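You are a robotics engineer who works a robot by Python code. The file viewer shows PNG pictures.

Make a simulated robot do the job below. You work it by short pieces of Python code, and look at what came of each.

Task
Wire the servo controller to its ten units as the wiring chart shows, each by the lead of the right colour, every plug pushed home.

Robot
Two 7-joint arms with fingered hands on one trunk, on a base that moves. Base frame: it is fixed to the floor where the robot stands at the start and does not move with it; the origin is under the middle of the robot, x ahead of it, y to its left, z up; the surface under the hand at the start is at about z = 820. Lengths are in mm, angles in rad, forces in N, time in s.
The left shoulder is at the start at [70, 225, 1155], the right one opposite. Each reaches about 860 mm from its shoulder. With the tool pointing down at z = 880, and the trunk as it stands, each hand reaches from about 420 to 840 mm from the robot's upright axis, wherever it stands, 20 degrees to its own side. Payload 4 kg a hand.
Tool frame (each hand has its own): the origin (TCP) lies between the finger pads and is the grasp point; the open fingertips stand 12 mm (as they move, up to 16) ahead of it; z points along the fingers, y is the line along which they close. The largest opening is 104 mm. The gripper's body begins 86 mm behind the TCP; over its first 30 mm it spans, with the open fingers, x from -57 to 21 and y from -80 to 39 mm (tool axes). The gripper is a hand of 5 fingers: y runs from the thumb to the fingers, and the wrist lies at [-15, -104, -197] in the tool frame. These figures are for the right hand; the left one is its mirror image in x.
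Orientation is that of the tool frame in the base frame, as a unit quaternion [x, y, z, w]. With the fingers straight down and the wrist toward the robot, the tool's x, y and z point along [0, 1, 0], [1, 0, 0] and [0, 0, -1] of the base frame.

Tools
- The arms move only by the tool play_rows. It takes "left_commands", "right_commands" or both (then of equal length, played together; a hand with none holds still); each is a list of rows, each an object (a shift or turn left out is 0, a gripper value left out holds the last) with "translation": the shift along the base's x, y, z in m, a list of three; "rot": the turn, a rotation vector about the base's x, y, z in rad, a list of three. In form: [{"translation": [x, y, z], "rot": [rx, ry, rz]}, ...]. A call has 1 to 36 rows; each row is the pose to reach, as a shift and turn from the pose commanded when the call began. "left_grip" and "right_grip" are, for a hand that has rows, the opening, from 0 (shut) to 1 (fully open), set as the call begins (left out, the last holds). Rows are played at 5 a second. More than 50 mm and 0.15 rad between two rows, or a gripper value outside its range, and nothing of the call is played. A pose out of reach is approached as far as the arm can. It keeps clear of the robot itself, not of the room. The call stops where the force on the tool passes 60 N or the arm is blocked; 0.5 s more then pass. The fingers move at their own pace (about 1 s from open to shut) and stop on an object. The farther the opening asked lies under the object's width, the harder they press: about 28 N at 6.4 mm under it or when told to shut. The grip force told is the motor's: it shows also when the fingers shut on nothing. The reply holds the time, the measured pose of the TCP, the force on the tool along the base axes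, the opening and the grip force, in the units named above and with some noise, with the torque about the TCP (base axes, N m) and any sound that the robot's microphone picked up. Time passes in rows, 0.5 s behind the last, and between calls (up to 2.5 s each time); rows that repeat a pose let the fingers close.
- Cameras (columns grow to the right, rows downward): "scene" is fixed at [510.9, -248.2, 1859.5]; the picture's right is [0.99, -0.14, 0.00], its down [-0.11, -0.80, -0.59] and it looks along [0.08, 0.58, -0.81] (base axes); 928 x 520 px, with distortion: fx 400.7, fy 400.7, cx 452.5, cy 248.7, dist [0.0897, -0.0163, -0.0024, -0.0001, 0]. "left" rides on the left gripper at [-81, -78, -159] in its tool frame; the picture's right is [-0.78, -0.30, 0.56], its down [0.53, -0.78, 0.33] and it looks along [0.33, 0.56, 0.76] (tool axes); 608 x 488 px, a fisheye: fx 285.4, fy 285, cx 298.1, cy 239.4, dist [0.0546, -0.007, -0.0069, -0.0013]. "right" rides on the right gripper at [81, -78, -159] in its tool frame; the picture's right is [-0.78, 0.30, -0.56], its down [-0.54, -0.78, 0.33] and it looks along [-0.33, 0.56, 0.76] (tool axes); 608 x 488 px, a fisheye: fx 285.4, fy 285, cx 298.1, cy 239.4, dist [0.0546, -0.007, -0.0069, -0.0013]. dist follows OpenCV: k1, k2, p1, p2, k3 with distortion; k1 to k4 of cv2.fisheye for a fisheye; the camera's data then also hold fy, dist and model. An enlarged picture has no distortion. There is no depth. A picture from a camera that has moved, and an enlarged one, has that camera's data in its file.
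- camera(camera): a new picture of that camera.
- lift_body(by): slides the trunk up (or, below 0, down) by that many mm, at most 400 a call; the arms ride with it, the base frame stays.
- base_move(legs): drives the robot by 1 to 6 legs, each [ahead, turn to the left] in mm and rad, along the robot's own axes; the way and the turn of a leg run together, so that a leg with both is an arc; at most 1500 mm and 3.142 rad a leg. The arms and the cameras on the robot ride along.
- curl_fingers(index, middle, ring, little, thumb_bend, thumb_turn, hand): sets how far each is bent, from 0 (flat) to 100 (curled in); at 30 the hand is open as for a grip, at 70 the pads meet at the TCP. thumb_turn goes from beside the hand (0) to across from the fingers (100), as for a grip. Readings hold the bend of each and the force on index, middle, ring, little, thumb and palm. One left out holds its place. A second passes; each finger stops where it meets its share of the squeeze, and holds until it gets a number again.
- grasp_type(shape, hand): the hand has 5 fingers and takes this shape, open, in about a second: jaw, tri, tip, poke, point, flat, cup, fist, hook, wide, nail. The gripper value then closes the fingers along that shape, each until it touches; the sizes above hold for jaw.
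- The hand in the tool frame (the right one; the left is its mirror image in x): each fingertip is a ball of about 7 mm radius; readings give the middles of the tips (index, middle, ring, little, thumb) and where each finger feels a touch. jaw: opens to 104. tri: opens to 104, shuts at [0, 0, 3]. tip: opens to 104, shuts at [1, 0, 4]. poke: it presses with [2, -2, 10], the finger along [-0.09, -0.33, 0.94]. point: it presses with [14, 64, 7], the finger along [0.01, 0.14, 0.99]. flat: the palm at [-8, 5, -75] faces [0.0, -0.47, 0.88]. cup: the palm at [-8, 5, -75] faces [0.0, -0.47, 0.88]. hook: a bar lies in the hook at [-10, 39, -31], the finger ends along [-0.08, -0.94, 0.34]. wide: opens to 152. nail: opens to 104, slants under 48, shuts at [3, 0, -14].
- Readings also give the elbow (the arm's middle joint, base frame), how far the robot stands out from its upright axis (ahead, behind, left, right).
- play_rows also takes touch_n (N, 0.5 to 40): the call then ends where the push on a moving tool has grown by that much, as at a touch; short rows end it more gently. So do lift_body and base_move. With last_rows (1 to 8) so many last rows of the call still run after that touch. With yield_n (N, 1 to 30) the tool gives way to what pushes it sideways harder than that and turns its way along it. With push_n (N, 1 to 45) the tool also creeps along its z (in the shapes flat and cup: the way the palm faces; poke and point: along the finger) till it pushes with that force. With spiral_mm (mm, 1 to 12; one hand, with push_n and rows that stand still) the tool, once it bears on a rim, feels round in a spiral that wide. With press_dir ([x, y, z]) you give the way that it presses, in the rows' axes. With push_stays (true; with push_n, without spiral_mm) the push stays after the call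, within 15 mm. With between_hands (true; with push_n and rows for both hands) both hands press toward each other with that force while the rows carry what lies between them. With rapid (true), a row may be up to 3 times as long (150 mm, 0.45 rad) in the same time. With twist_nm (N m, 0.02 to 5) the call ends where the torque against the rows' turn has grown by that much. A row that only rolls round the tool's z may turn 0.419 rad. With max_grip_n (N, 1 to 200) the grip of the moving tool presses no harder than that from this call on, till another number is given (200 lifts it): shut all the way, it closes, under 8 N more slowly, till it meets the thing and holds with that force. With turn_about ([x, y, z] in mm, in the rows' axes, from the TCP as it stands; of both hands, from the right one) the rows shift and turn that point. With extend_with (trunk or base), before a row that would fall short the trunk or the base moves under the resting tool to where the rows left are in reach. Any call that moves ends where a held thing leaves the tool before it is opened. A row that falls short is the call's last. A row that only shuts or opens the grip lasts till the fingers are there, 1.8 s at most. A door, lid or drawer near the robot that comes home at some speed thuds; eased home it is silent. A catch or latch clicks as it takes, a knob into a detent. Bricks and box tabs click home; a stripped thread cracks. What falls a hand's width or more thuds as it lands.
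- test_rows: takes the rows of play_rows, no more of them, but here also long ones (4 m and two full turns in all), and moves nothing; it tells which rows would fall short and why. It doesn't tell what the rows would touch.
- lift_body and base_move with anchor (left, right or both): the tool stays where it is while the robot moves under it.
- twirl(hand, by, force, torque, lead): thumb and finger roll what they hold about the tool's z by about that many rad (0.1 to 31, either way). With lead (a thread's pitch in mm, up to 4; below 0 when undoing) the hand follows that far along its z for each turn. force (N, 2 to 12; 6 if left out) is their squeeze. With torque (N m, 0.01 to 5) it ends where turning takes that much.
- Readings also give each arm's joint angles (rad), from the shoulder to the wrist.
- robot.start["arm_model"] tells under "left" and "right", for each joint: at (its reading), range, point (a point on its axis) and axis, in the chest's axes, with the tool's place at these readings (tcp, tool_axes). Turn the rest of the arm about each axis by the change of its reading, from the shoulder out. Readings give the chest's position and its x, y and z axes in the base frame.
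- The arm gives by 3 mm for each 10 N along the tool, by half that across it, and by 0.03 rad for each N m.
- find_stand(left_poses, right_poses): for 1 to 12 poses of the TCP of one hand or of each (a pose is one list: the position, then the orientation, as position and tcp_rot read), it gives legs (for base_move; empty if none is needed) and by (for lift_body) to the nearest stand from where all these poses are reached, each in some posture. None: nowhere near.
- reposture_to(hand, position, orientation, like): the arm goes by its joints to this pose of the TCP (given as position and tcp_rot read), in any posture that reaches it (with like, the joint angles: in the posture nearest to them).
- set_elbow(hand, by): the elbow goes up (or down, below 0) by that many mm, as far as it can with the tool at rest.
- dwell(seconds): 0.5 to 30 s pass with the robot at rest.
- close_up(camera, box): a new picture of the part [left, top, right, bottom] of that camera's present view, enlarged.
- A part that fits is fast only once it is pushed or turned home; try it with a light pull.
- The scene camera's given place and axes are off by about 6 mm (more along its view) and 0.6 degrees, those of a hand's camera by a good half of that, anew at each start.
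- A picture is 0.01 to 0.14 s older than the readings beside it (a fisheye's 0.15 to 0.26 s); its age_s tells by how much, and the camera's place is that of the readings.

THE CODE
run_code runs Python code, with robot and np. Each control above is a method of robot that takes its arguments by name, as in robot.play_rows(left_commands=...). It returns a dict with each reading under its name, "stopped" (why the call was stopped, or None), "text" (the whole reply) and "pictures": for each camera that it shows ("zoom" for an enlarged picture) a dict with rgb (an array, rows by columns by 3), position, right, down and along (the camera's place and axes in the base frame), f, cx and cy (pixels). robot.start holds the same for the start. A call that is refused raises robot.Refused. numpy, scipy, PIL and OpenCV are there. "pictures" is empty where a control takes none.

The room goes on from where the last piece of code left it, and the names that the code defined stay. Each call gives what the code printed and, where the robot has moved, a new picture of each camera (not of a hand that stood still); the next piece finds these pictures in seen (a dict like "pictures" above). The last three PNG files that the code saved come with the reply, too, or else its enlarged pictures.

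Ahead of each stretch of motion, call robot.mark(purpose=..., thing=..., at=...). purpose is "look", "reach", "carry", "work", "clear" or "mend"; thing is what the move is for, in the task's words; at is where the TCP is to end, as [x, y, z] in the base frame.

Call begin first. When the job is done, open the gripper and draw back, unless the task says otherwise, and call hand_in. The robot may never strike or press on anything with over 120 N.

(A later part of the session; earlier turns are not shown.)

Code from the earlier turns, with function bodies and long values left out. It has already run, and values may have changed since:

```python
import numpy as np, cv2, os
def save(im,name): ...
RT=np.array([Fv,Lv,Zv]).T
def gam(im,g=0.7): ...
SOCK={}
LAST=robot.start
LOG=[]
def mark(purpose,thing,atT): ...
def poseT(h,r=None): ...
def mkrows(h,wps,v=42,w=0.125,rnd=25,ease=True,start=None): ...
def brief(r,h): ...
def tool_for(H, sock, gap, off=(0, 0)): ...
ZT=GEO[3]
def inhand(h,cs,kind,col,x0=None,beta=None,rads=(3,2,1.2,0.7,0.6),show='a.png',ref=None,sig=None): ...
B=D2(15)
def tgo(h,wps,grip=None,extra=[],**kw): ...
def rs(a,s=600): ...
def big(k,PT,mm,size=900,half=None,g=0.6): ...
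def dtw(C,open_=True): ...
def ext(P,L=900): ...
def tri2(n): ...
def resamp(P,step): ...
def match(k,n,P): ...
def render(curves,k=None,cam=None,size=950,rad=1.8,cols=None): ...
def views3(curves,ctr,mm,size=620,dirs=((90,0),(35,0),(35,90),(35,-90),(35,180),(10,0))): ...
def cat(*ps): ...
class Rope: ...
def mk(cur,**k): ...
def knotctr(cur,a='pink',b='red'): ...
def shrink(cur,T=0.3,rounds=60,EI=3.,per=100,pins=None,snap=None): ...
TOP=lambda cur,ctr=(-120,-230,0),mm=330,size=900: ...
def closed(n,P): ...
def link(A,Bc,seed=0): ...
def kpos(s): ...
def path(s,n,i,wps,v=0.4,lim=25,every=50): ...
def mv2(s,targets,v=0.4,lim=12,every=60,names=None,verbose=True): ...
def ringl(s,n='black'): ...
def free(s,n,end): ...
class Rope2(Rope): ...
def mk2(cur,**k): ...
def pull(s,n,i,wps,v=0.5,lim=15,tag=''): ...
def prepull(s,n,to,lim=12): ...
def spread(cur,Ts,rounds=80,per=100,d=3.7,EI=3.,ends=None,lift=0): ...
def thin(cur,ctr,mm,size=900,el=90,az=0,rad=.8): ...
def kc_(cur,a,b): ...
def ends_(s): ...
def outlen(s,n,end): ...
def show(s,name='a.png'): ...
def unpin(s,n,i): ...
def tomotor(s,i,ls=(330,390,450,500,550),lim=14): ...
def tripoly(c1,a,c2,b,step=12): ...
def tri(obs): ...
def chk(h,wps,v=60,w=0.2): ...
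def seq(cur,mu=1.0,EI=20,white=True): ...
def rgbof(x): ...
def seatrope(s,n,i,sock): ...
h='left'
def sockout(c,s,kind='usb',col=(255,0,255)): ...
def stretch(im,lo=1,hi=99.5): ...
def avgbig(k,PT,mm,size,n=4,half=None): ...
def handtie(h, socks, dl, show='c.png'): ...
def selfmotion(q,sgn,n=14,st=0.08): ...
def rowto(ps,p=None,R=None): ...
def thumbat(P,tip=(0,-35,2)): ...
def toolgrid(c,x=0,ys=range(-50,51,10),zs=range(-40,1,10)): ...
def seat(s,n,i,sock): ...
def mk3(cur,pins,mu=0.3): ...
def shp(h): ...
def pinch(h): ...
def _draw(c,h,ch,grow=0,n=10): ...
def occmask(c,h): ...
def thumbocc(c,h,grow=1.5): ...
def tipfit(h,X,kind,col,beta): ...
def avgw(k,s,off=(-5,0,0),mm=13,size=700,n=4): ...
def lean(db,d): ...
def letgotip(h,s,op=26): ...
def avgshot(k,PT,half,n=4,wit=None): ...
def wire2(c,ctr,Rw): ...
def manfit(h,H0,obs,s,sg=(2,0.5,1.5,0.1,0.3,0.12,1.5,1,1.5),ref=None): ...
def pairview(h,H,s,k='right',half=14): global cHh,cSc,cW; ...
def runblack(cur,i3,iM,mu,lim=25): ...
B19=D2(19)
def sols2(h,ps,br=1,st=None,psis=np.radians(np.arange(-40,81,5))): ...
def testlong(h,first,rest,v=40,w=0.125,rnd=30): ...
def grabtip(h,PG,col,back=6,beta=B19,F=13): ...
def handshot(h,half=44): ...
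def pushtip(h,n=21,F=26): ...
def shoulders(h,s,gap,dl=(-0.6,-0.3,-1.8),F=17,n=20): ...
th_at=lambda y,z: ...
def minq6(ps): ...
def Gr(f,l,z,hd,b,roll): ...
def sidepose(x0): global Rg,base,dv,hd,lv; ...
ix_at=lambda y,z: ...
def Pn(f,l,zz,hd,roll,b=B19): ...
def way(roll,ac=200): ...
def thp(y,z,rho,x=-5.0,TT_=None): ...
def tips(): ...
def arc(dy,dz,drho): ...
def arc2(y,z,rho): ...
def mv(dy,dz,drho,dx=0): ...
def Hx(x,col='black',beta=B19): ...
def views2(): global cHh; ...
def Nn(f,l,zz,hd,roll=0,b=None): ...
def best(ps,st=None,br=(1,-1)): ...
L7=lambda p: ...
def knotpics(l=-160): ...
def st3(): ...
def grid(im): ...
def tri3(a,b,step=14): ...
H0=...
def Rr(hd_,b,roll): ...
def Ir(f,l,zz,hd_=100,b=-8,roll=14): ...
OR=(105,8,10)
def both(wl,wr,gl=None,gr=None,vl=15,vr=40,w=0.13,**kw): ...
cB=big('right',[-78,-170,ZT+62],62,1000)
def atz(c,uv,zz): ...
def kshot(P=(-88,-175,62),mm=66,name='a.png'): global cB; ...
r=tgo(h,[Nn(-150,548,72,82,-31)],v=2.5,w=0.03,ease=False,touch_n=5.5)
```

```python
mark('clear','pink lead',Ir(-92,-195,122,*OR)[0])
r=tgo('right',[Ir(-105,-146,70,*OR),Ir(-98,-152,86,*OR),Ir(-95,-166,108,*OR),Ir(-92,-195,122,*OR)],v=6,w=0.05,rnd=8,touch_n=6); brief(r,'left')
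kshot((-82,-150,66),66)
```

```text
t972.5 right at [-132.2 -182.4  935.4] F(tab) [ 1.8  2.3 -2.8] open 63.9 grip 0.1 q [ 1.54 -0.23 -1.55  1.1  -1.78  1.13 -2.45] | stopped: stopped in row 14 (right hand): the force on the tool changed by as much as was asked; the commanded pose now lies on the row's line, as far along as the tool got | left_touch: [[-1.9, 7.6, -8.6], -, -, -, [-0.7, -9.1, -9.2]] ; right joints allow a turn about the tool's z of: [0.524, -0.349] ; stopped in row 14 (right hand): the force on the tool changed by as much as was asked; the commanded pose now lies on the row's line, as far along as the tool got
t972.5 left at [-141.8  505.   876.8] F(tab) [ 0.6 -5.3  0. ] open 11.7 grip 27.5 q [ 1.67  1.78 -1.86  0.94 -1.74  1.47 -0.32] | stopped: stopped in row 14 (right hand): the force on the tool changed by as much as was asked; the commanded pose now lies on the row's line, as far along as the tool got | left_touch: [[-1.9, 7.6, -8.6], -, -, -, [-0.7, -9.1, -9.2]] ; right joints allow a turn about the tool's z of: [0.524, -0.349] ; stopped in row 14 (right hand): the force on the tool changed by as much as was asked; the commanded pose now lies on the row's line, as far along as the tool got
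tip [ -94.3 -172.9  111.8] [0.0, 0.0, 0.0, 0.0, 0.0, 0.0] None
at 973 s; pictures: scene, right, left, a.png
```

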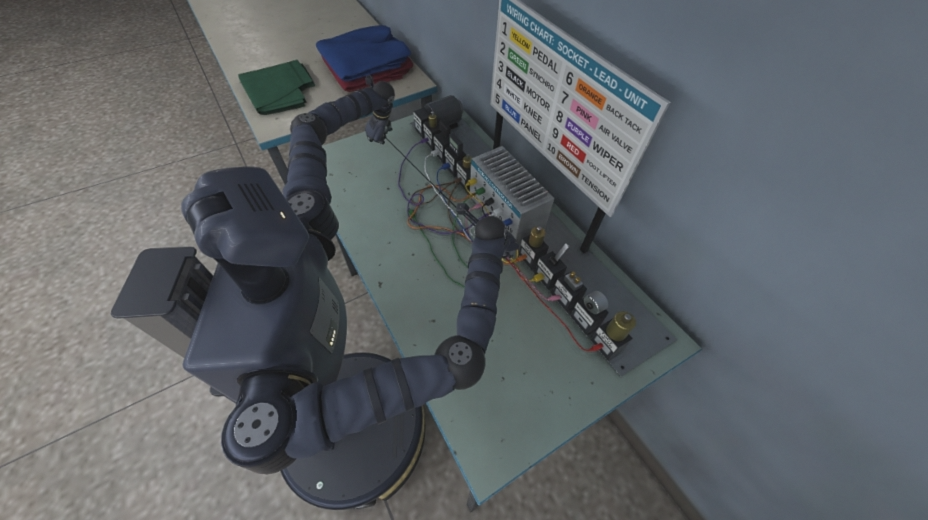

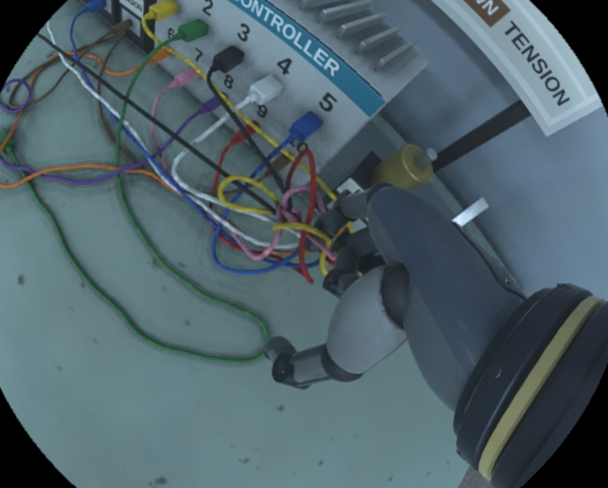

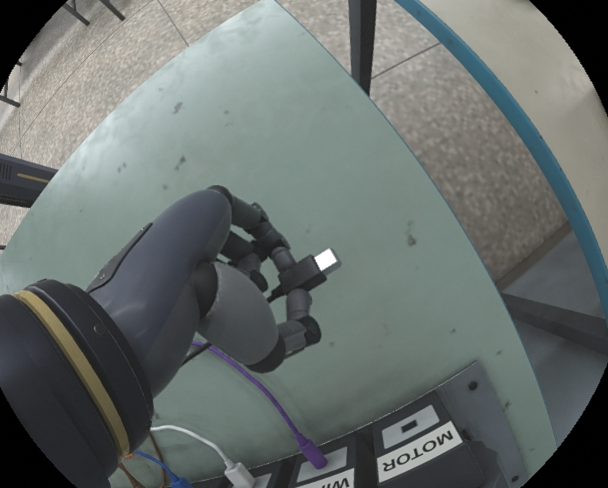

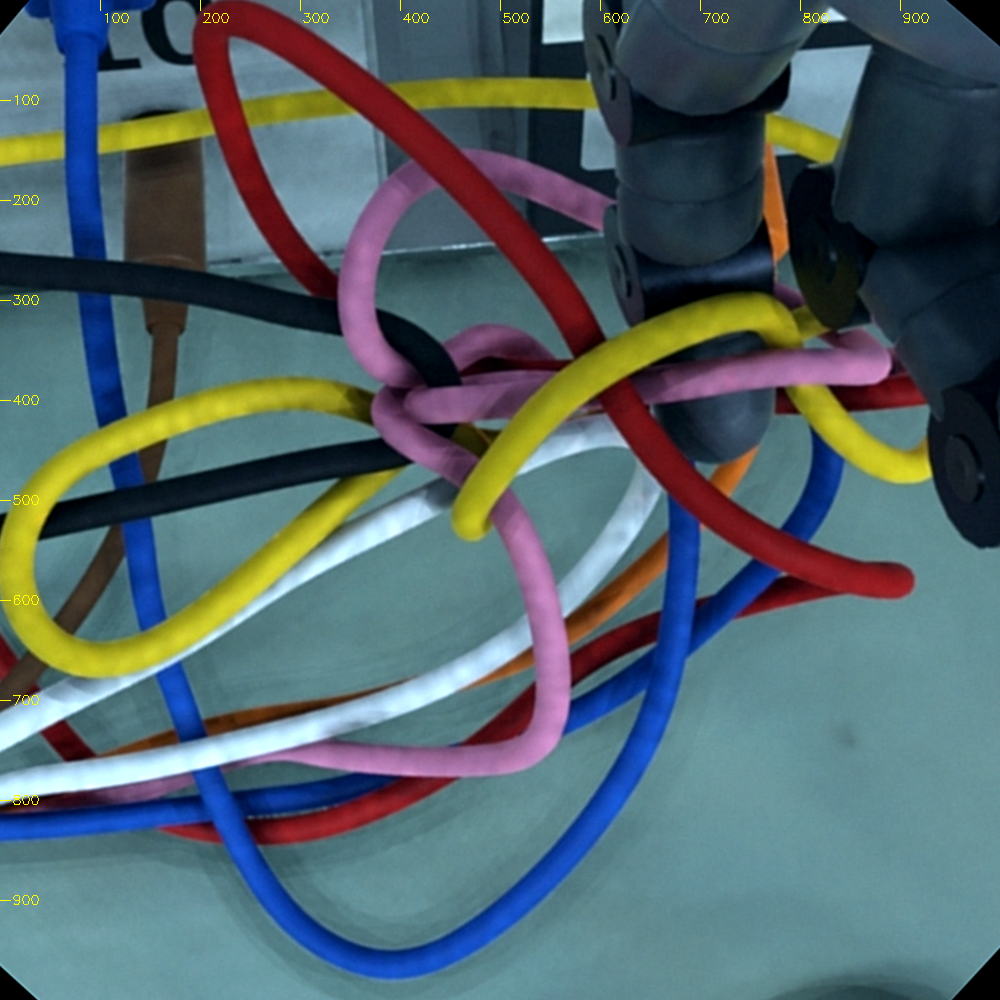

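```python
mark('mend','pink lead: feed its slack to the hook',Ir(-97,-128,88,*OR)[0])
r=tgo('right',[Ir(-97,-155,105,*OR),Ir(-98,-140,96,*OR)],v=5,w=0.05,rnd=8,touch_n=7); brief(r,'left')
kshot((-85,-135,72),66)
```

```text
t974.9 right at [-135.  -151.4  918. ] F(tab) [ 0.6 -4.6 -1.8] open 63.7 grip 0.1 q [ 1.52 -0.3  -1.58  1.07 -1.83  1.11 -2.38] | stopped: None | left_touch: [[-2.1, 8.1, -12.0], -, -, -, [-1.1, -8.9, -11.3]] ; right joints allow a turn about the tool's z of: [0.175, -0.349]
t974.9 left at [-142.6  506.1  877.5] F(tab) [ 0.5 -1.3  0.3] open 12.0 grip 12.7 q [ 1.67  1.78 -1.86  0.94 -1.74  1.47 -0.32] | stopped: None | left_touch: [[-2.1, 8.1, -12.0], -, -, -, [-1.1, -8.9, -11.3]] ; right joints allow a turn about the tool's z of: [0.175, -0.349]
tip [ -97.4 -142.2   94.6] [0.0, 0.0, 0.1, 0.0, 0.0, 0.0] None
at 976 s; pictures: scene, right, a.png
```

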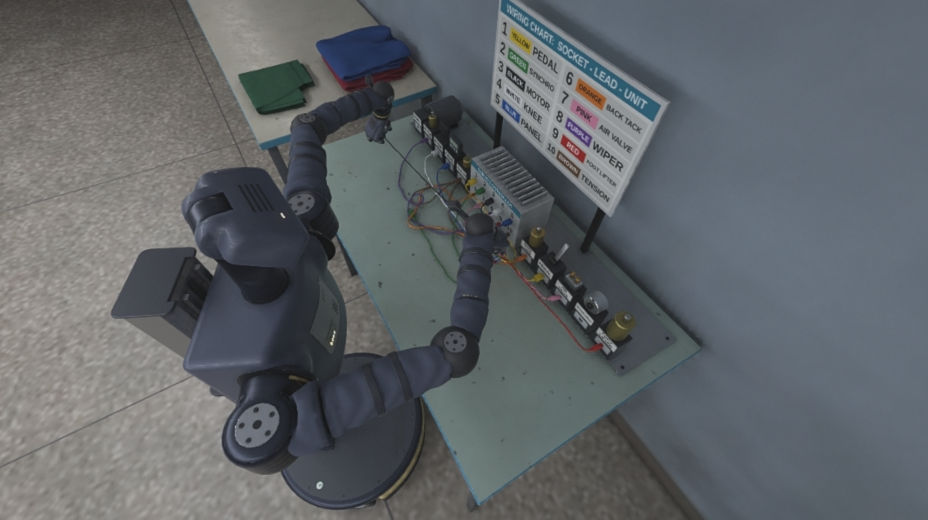

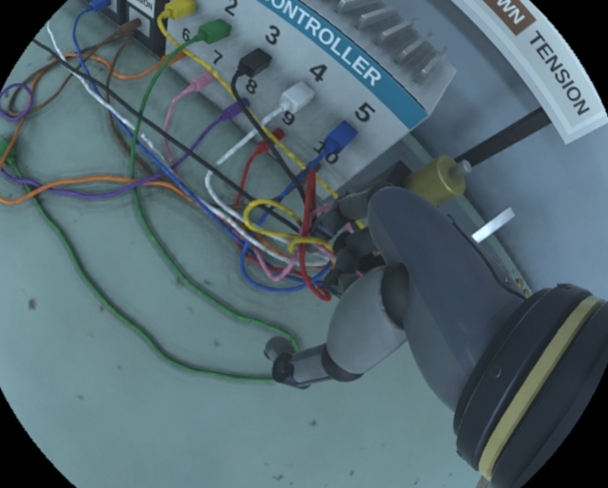

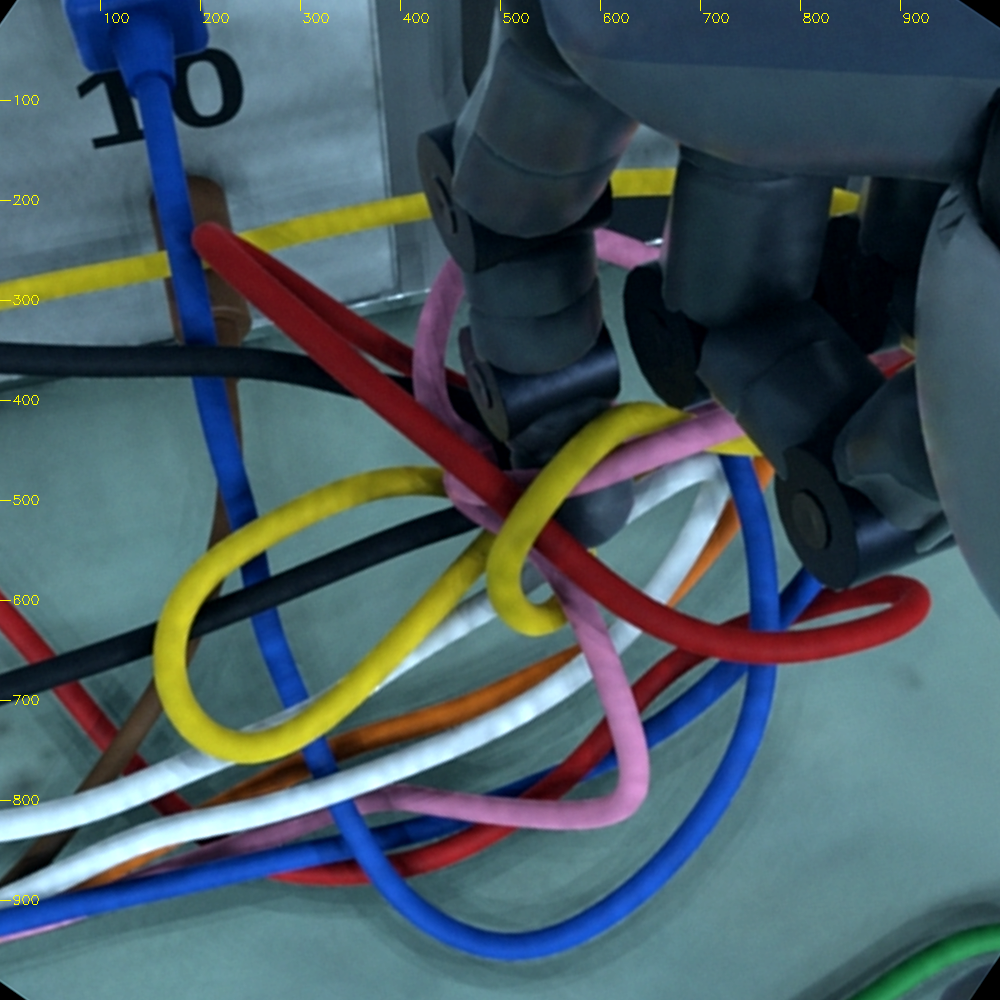

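```python
import inspect
kshot((-88,-135,70),90,'a.png')
c=avgbig('scene',[-150,0,ZT+30],650,1400,n=2); save(c['rgb'],'b.png')
r=robot.camera(camera='right'); save(r['pictures']['right']['rgb'],'c.png')
print(poseT('left'),poseT('right'))
```

```text
tip [ -97.4 -142.2   94.6] [0.0, 0.0, 0.1, 0.0, 0.0, 0.0] None
(array([-142.636,  506.089,  877.5  ]), array([[ 0.004, -0.88 ,  0.474],
       [-0.974,  0.105,  0.202],
       [-0.228, -0.462, -0.857]])) (array([-135.058, -151.906,  917.878]), array([[-0.221,  0.954, -0.202],
       [ 0.966,  0.242,  0.089],
       [ 0.134, -0.175, -0.975]]))
at 976 s; pictures: a.png, b.png, c.png
```

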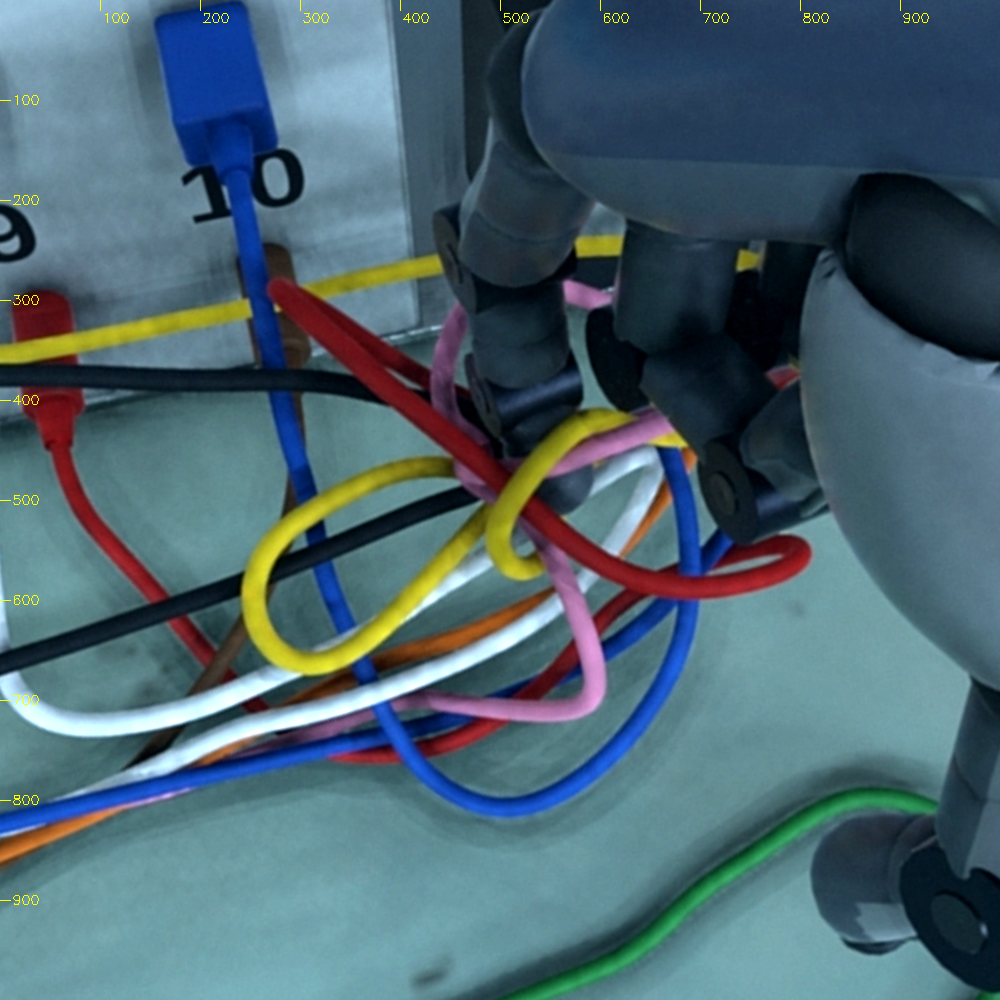

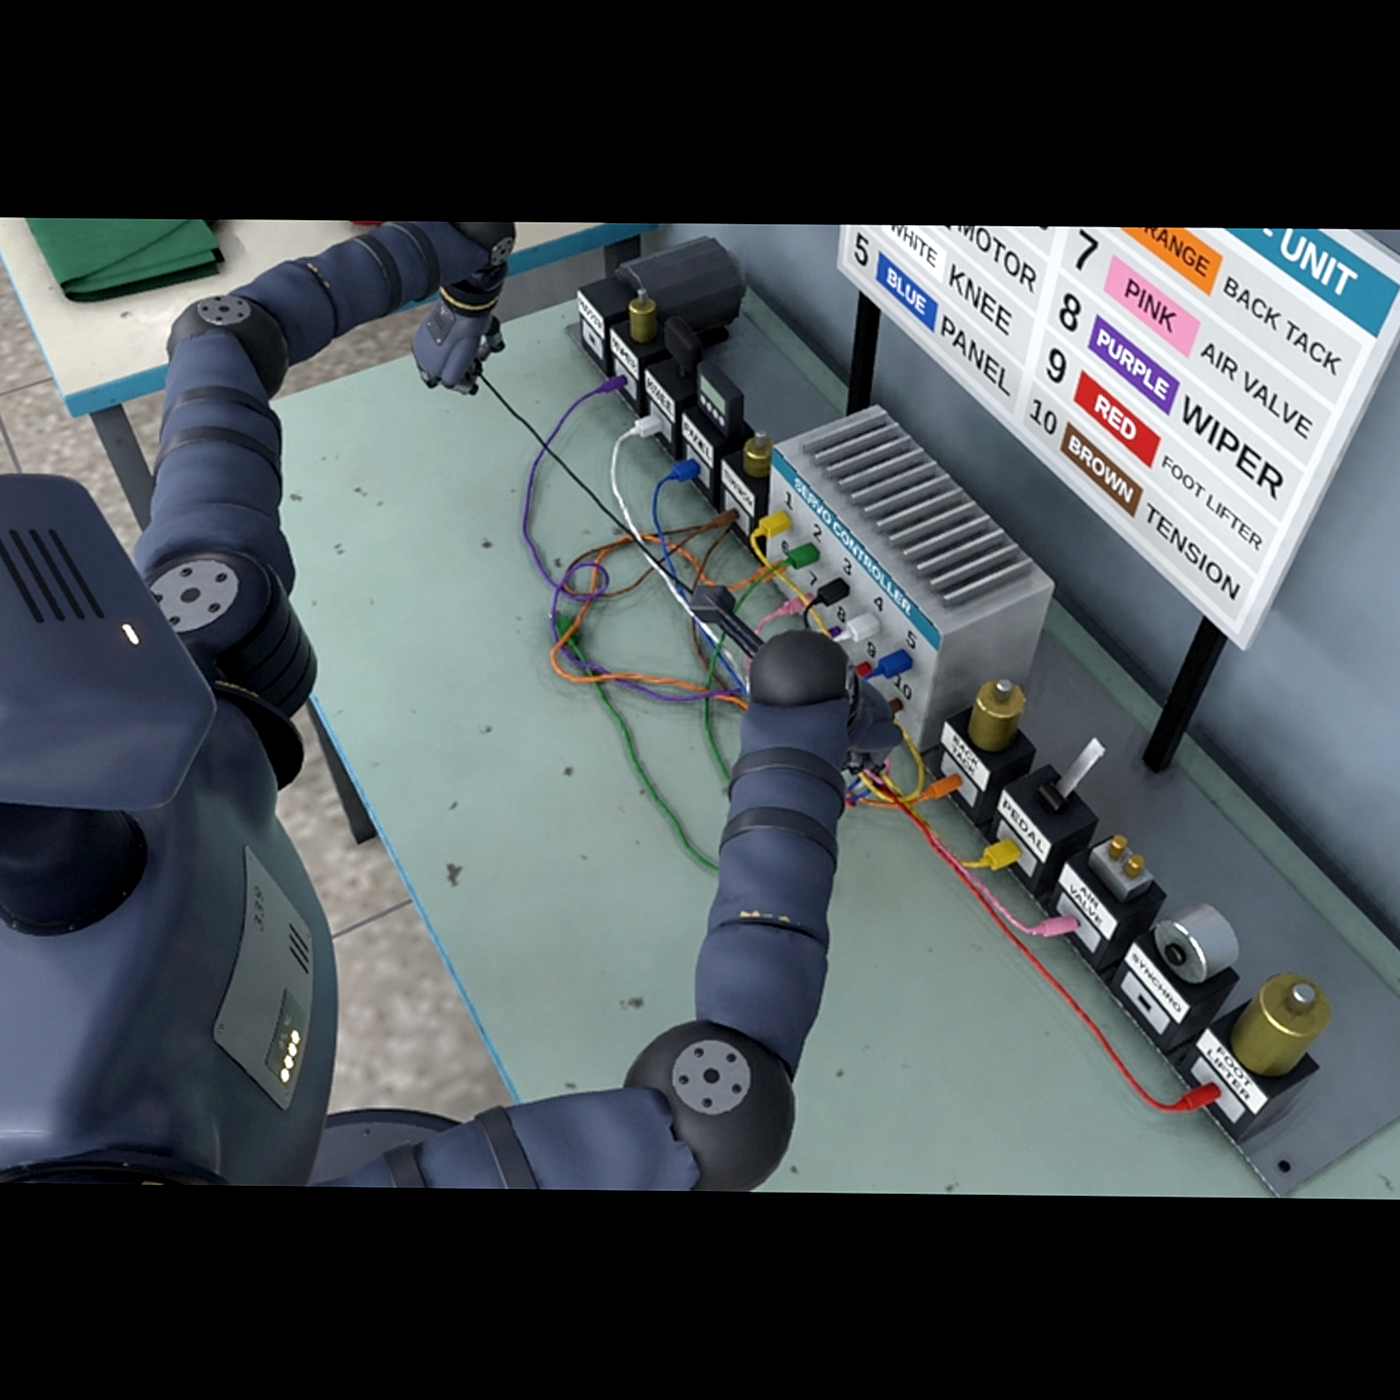

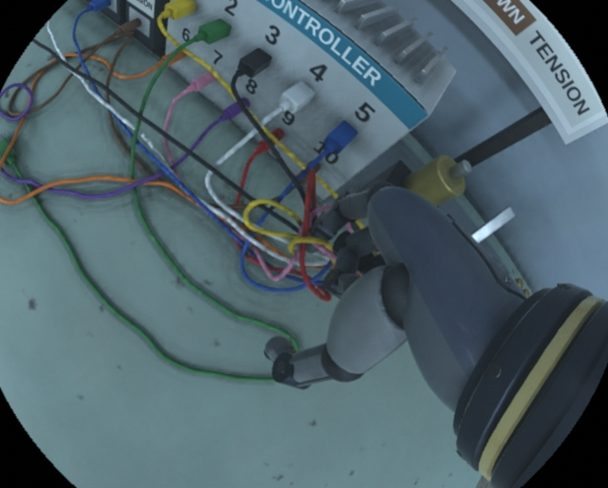

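```python
mark('carry','black plug to MOTOR',Nn(-150,528,72,82,-29)[0]) if False else None
```

```text
at 976 s; pictures: none, as the robot has not moved
```

```python
wl=[Nn(-150,530,72,82,-29)]; wr=[Ir(-99,-134,85,*OR)]
mark('carry','black plug to MOTOR',wl[0][0])
r=both(wl,wr,gl=0.0,vl=3,vr=2,max_grip_n=28)
kshot((-88,-135,70),90,'a.png')
c=avgbig('scene',[-40,-340,ZT+40],90,900,n=2); save(c['rgb'],'b.png')
```

```text
t977.9 left at [-141.9  525.3  877.7] F(tab) [ 1.  -5.2  0.3] open 11.9 grip 28.8 q [ 1.67  1.76 -1.88  0.83 -1.7   1.42 -0.42] | stopped: None | left_touch: [[0.3, 7.8, -9.5], -, -, -, [0.0, -9.2, -9.4]] ; left joints allow a turn about the tool's z of: [1.745, -0.349] ; right joints allow a turn about the tool's z of: [0.175, -0.349]
t977.9 right at [-136.7 -145.1  908.9] F(tab) [ 1.3 -4.1 -1.7] open 64.0 grip 0.0 q [ 1.5  -0.32 -1.6   1.06 -1.84  1.09 -2.38] | stopped: None | left_touch: [[0.3, 7.8, -9.5], -, -, -, [0.0, -9.2, -9.4]] ; left joints allow a turn about the tool's z of: [1.745, -0.349] ; right joints allow a turn about the tool's z of: [0.175, -0.349]
tip [ -99.3 -135.4   85. ] [0.0, 0.1, 0.1, 0.0, 0.0, 0.1] None
at 978 s; pictures: scene, right, left, a.png, b.png
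```

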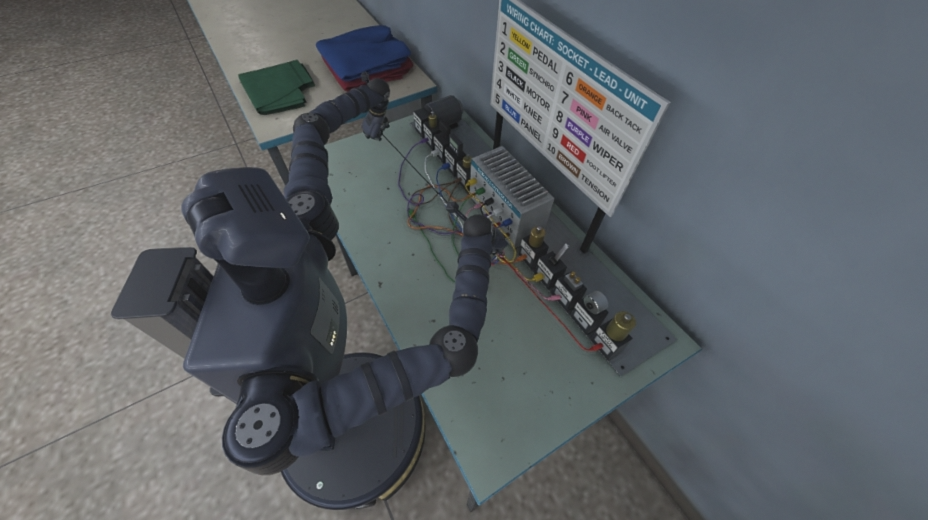

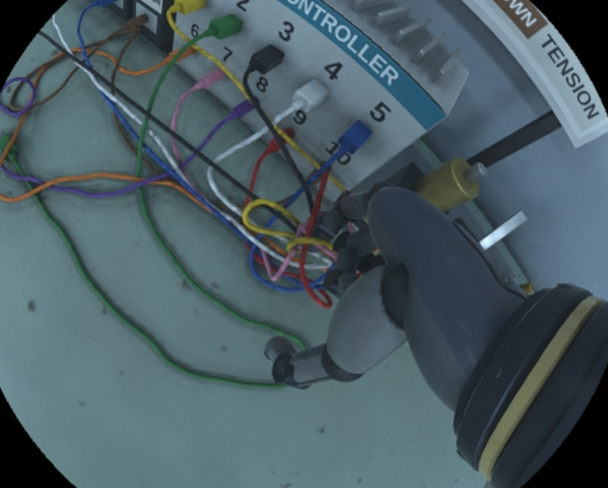

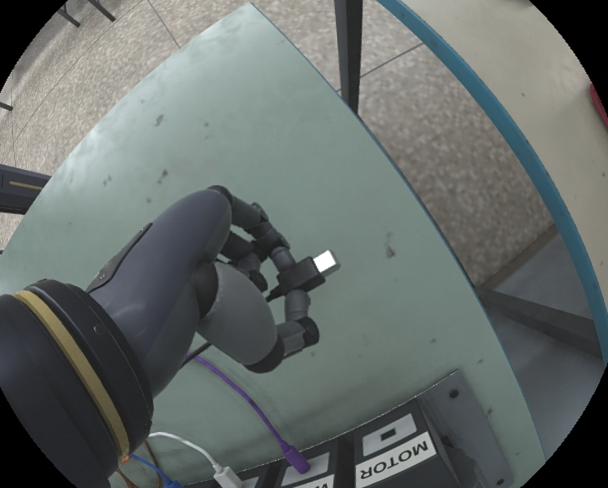

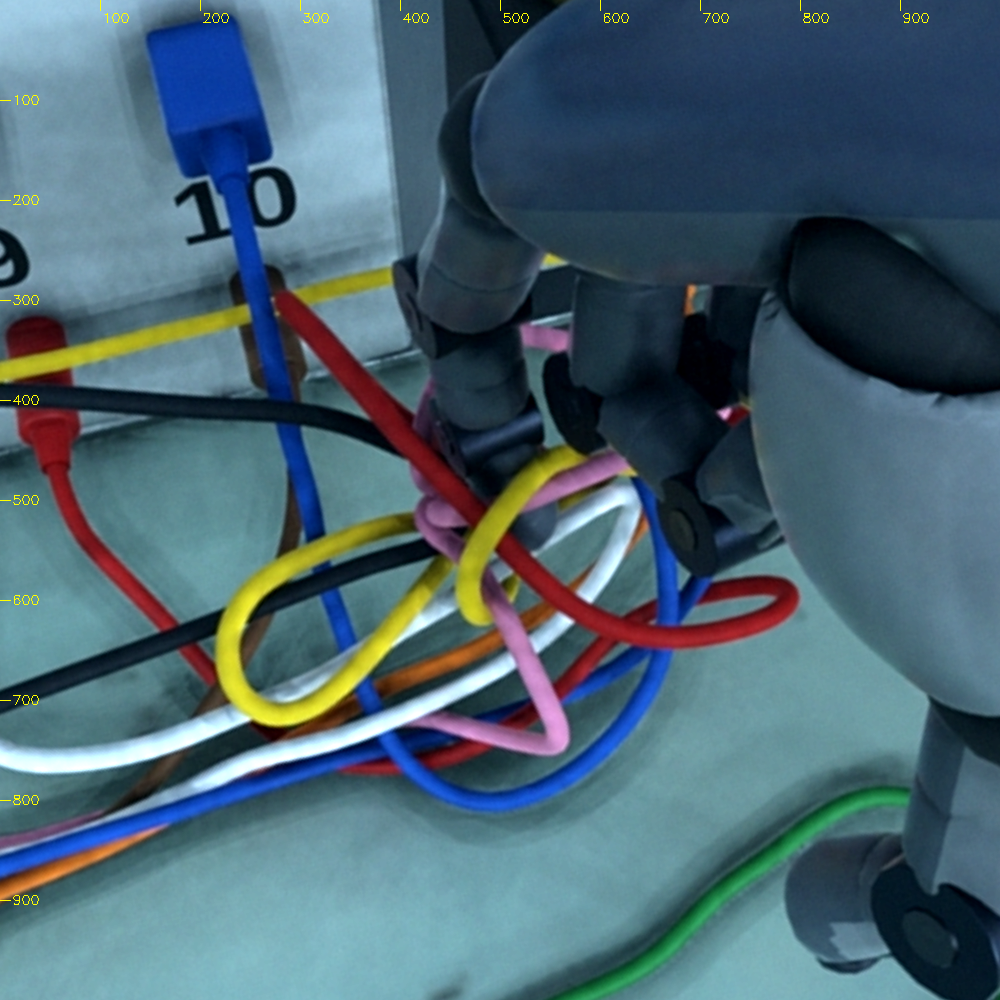

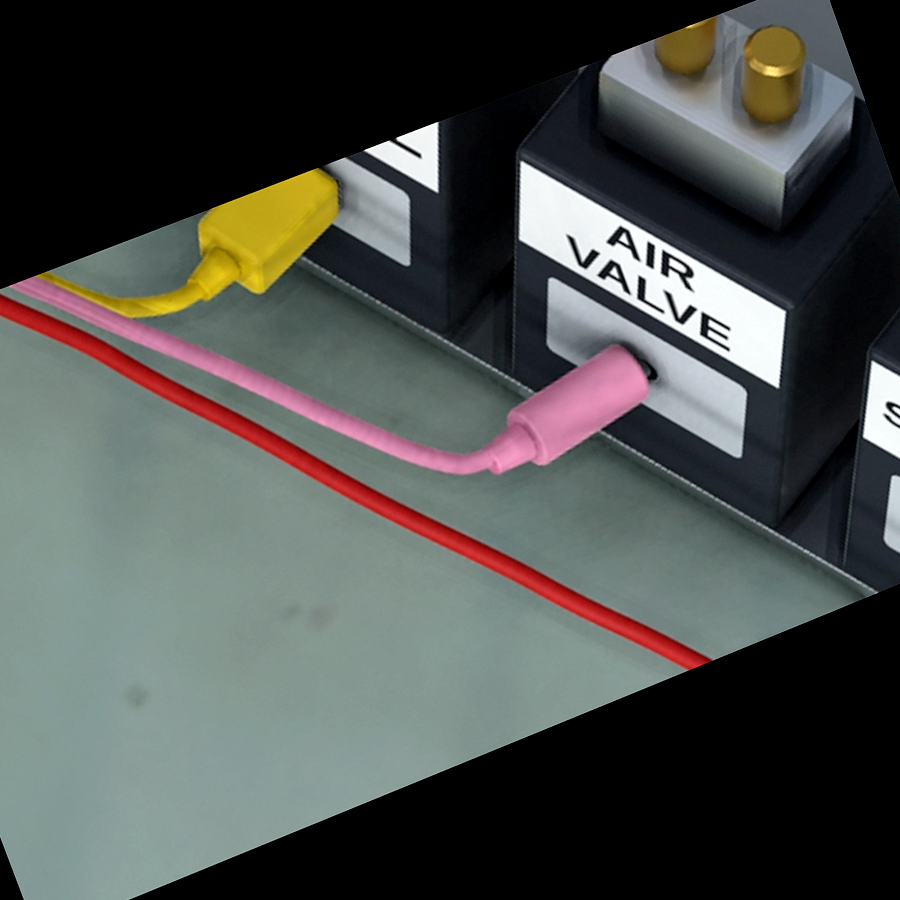

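```python
for L in LOG[-14:]:
    print(round(L['clock'],1),L['left_opening'],L['left_grip_force'],(RT.T@np.array(L['left_wrist_force'])).round(1),poseT('left',L)[0].round(1),(RT.T@np.array(L['right_wrist_force'])).round(1))
p,R=poseT('left')
c=avgbig('left',p+R@np.array([-4,0,-14.]),45,900,n=2); save(stretch(c['rgb']),'a.png')
```

```text
936.0 10.4 28.2 [ 0.4 -8.6 -0.8] [-146.7  506.9  882.3] [0.8 1.  0. ]
942.2 10.7 12.7 [0.8 0.6 0.2] [-163.1  455.8  820.8] [0.2 0.5 0.5]
943.8 10.7 16.5 [-0.3  0.5  0.4] [-163.2  457.3  813.3] [-0.   0.2 -0.3]
945.9 23.4 0.1 [ 0.4 -0.2  0.7] [-161.9  449.2  819.9] [-0.2  0.3  0.4]
947.6 23.8 0.0 [ 0.8  0.7 -0.4] [-160.2  443.2  812.7] [-0.8 -0.9 -0.5]
949.7 12.3 25.0 [-0.2 -0.2  2.1] [-162.1  445.3  813.8] [-0.1 -0.1 -1. ]
954.4 12.4 11.3 [-1.4 -0.7  0.1] [-146.7  467.6  869.8] [-0.5 -0.1 -1.1]
958.1 12.4 11.3 [-0.3 -1.2  0. ] [-146.7  467.6  869.8] [ 0.4 -0.1  0.6]
962.2 12.4 11.7 [ 0.5 -0.1 -0.7] [-146.4  467.   870.1] [ 1.4 -3.8  0.1]
964.5 12.4 12.4 [-0.  -1.1 -0.3] [-144.5  481.6  875.6] [ 1.5 -4.4  0.1]
968.6 12.0 28.2 [ 0.1 -4.   0.4] [-143.1  508.7  876.4] [ 0.5 -1.8 -0.2]
972.5 11.7 27.5 [ 0.6 -5.3  0. ] [-141.8  505.   876.8] [ 1.8  2.3 -2.8]
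974.9 12.0 12.7 [ 0.5 -1.3  0.3] [-142.6  506.1  877.5] [ 0.6 -4.6 -1.8]
977.9 11.9 28.8 [ 1.  -5.2  0.3] [-141.9  525.3  877.7] [ 1.3 -4.1 -1.7]
at 978 s; pictures: a.png
```

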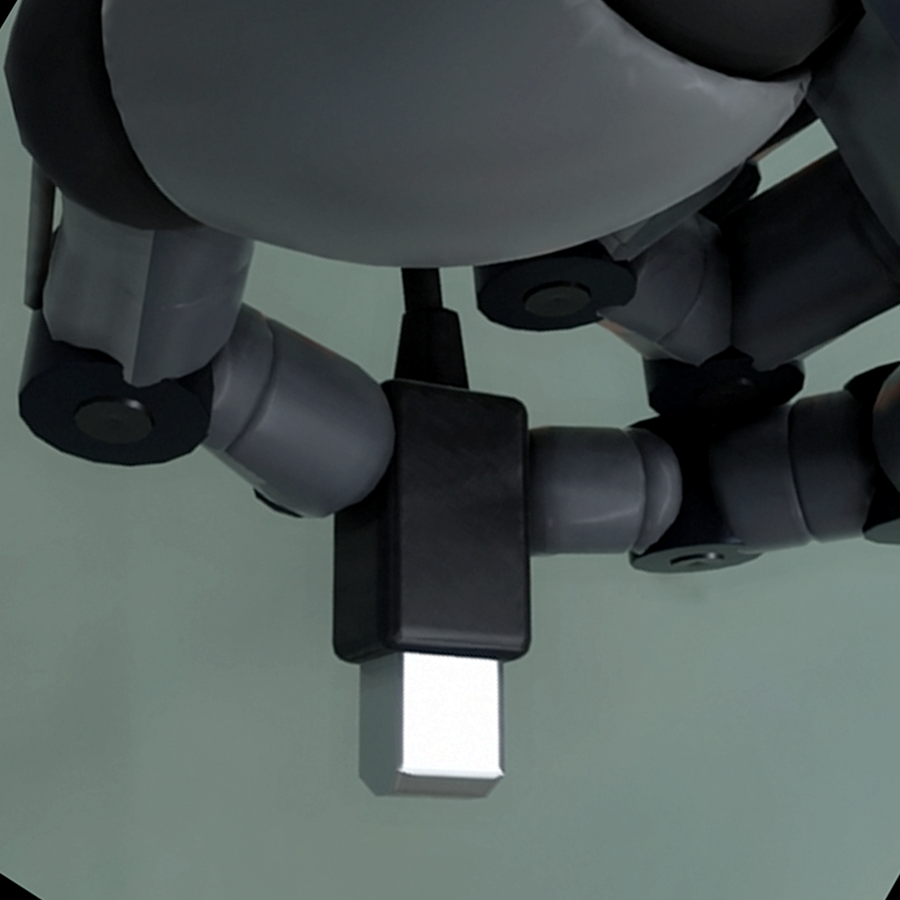

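```python
print(H0['x'],H0['beta'],B,B19)
cs_=[handshot(h)]
H=inhand(h,cs_,'usb','black',H0['x'],beta=H0['beta'],sig=[3,0.7,2,0.12,0.4,0.15],rads=(4,3,2,1.2,.7,.6))
p,R=poseT(h); print('centre',p+R@H['c'],'axis',(R@H['R'])[:,0],(R@H['R'])[:,2])
print(tool_for(H,'MOTOR',15), tool_for(H,'MOTOR',-12))
```

```text
[-12.193  -1.092  -9.706   0.081  -0.029  -0.012] 0.2617993877991494 0.2617993877991494 0.33161255787892263
in hand: centre [-10.17  -0.24 -11.63] pinch in plug [-7.7 -0.1  1.9] yaw pitch roll [ 3.3 -4.8 -2.3] sd [0.23 0.25 0.48] [0.6 0.9 3.4]
centre [-146.625  534.356  890.397] axis [0.047 0.998 0.042] [-0.516 -0.012  0.856]
(array([-45.237, 516.883, 843.353]), array([[-0.982,  0.063,  0.177],
       [ 0.068,  0.997,  0.023],
       [-0.175,  0.035, -0.984]])) (array([-18.237, 516.752, 843.353]), array([[-0.982,  0.063,  0.177],
       [ 0.068,  0.997,  0.023],
       [-0.175,  0.035, -0.984]]))
at 978 s; pictures: a.png
```

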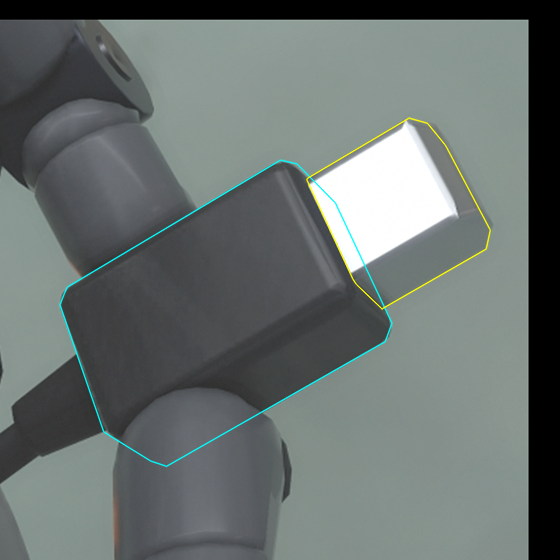

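```python
wl=[Nn(-150,542,72,82,-30)]; wr=[Ir(-100,-127,80,*OR)]
mark('carry','black plug to MOTOR',wl[0][0])
r=both(wl,wr,gl=0.0,vl=1.6,vr=1,max_grip_n=28)
kshot((-88,-135,70),90,'a.png')
c=avgbig('scene',[-40,-300,ZT+40],130,900,n=2); save(c['rgb'],'b.png')
```

```text
t981.2 left at [-144.1  540.7  876.8] F(tab) [ 1.5 -5.5 -0.5] open 11.9 grip 28.4 q [ 1.67  1.75 -1.9   0.76 -1.66  1.38 -0.48] | stopped: None | left_touch: [[0.6, 7.8, -9.0], -, -, -, [1.5, -9.2, -10.8]] ; left joints allow a turn about the tool's z of: [1.745, -0.349] ; right joints allow a turn about the tool's z of: [0.0, -0.349]
t981.2 right at [-136.2 -136.   903. ] F(tab) [ 2.1 -3.9 -2.1] open 63.9 grip 0.2 q [ 1.49 -0.34 -1.61  1.03 -1.84  1.08 -2.38] | stopped: None | left_touch: [[0.6, 7.8, -9.0], -, -, -, [1.5, -9.2, -10.8]] ; left joints allow a turn about the tool's z of: [1.745, -0.349] ; right joints allow a turn about the tool's z of: [0.0, -0.349]
tip [ -99.4 -126.6   79.5] [0.0, 0.0, 0.0, 0.1, 0.0, 0.1] None
at 981 s; pictures: scene, right, left, a.png, b.png
```

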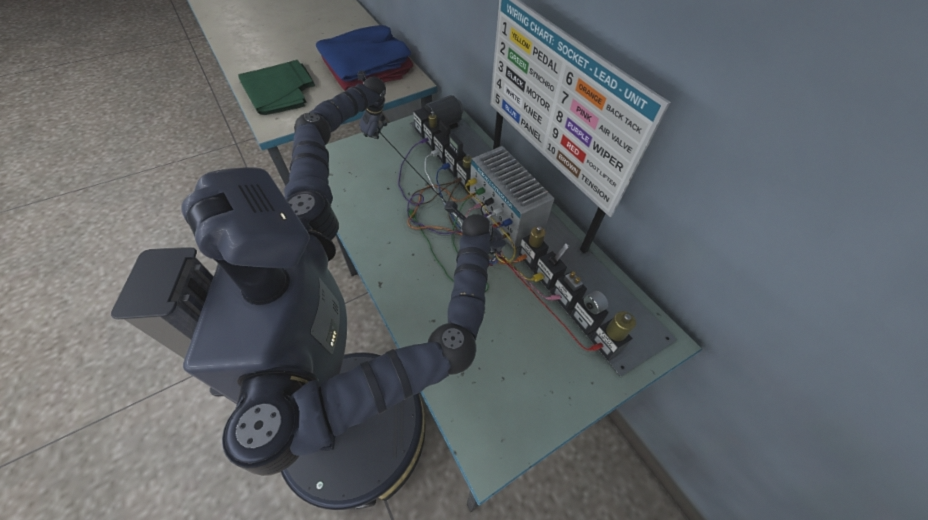

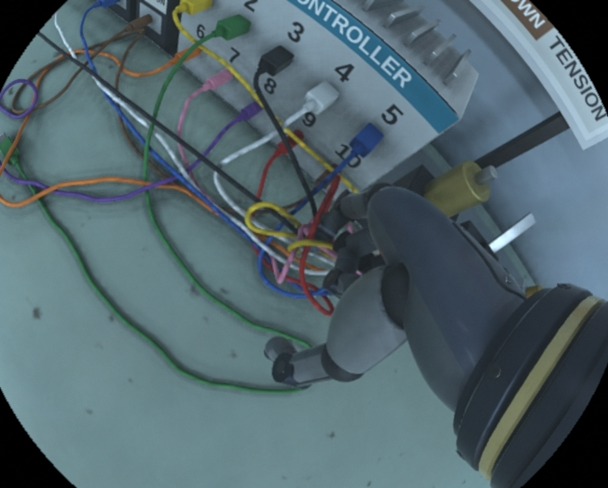

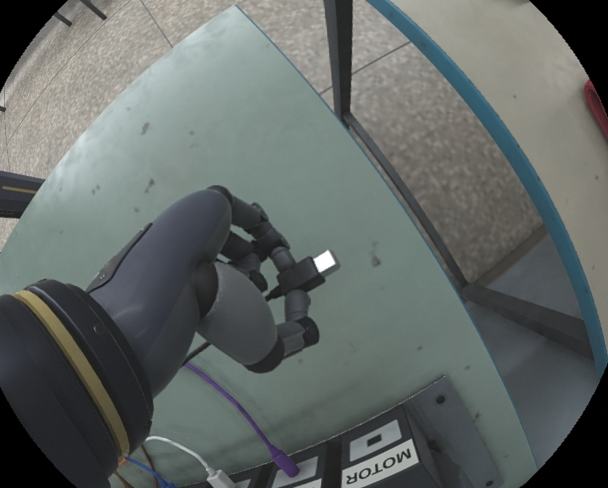

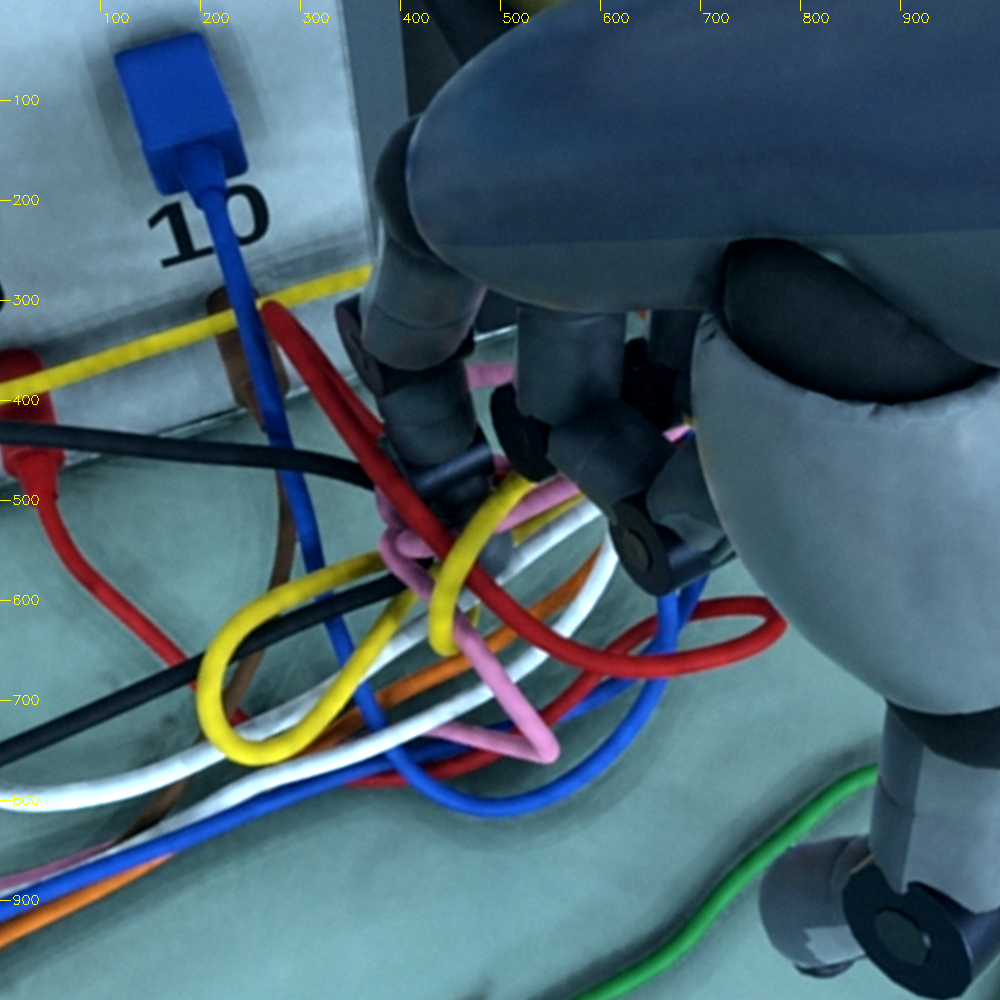

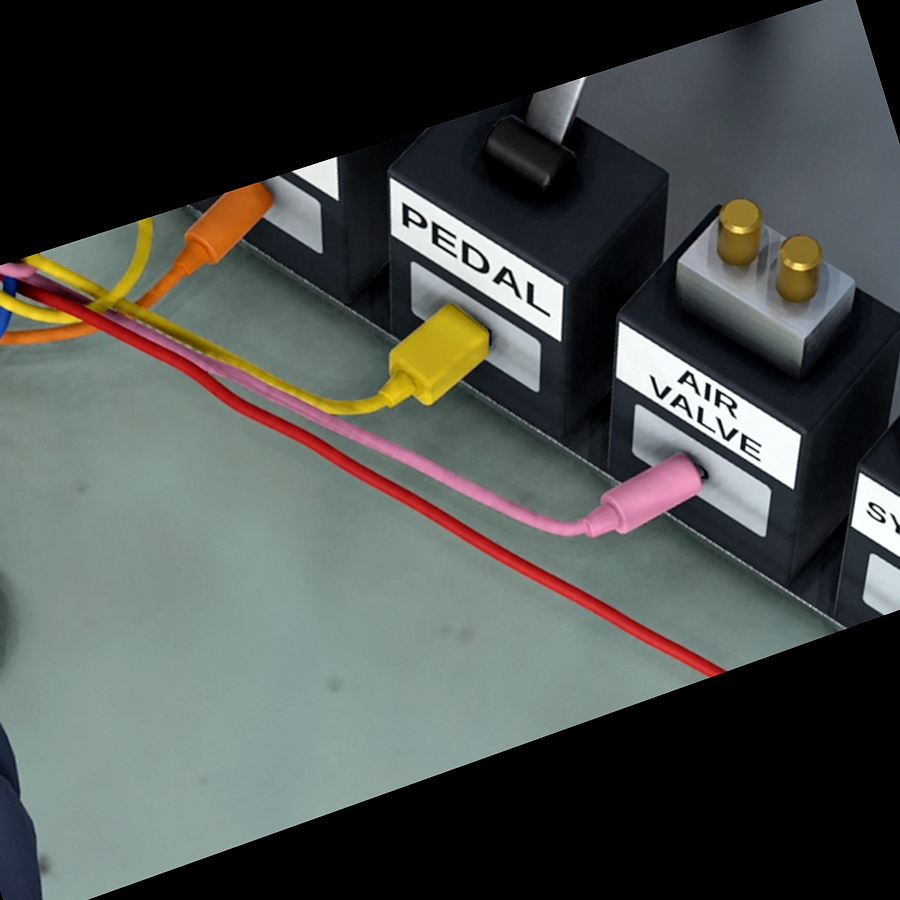

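```python
def tst(hh,wps,**kw):
    rows=mkrows(hh,wps,v=10,w=0.05,**kw)[:36]
    t=robot.test_rows(**{hh+'_commands':rows})['text']; return 'OK' if 'every row is in reach' in t else t[:260]
for a in [(-150,556,72,82,-31),(-160,556,72,82,-33),(-170,560,72,82,-33),(-150,562,72,82,-33)]:
    print(a,tst('left',[Nn(*a)]))
for a in [(-100,-116,78,105,8,10),(-100,-116,78,110,8,10),(-100,-116,78,100,8,10),(-100,-116,78,105,8,16),(-100,-116,78,105,2,10),(-100,-110,78,112,8,10),(-100,-110,78,105,14,10)]:
    print(a,tst('right',[Ir(*a)]))
```

```text
(-150, 556, 72, 82, -31) OK
(-160, 556, 72, 82, -33) OK
(-170, 560, 72, 82, -33) OK
(-150, 562, 72, 82, -33) OK
(-100, -116, 78, 105, 8, 10) OK
(-100, -116, 78, 110, 8, 10) OK
(-100, -116, 78, 100, 8, 10) right hand would fall short: row 4 (row 4: the arm would meet the robot's body; short by 3.0 mm and 0.017 rad; no clear posture reaches the last pose from here; it does with the base 100.0 mm ahead and 0.0 to the left; it does with the tool turned by [0.209, 0
(-100, -116, 78, 105, 8, 16) right hand would fall short: row 3, 4, 5 (row 3: joint 2 at its end (1 is at the shoulder); short by 5.0 mm and 0.035 rad; no clear posture reaches the last pose from here; it does with the tool turned by [0.192, 0.157, -0.07] rad about the base axes; with ext
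(-100, -116, 78, 105, 2, 10) right hand would fall short: row 3, 4, 5 (row 3: the arm would meet the robot's body; short by 3.0 mm and 0.035 rad; no clear posture reaches the last pose from here; it does with the tool turned by [0.209, 0.157, -0.052] rad about the base axes; with extend_w
(-100, -110, 78, 112, 8, 10) OK
(-100, -110, 78, 105, 14, 10) OK
at 981 s; pictures: scene
```

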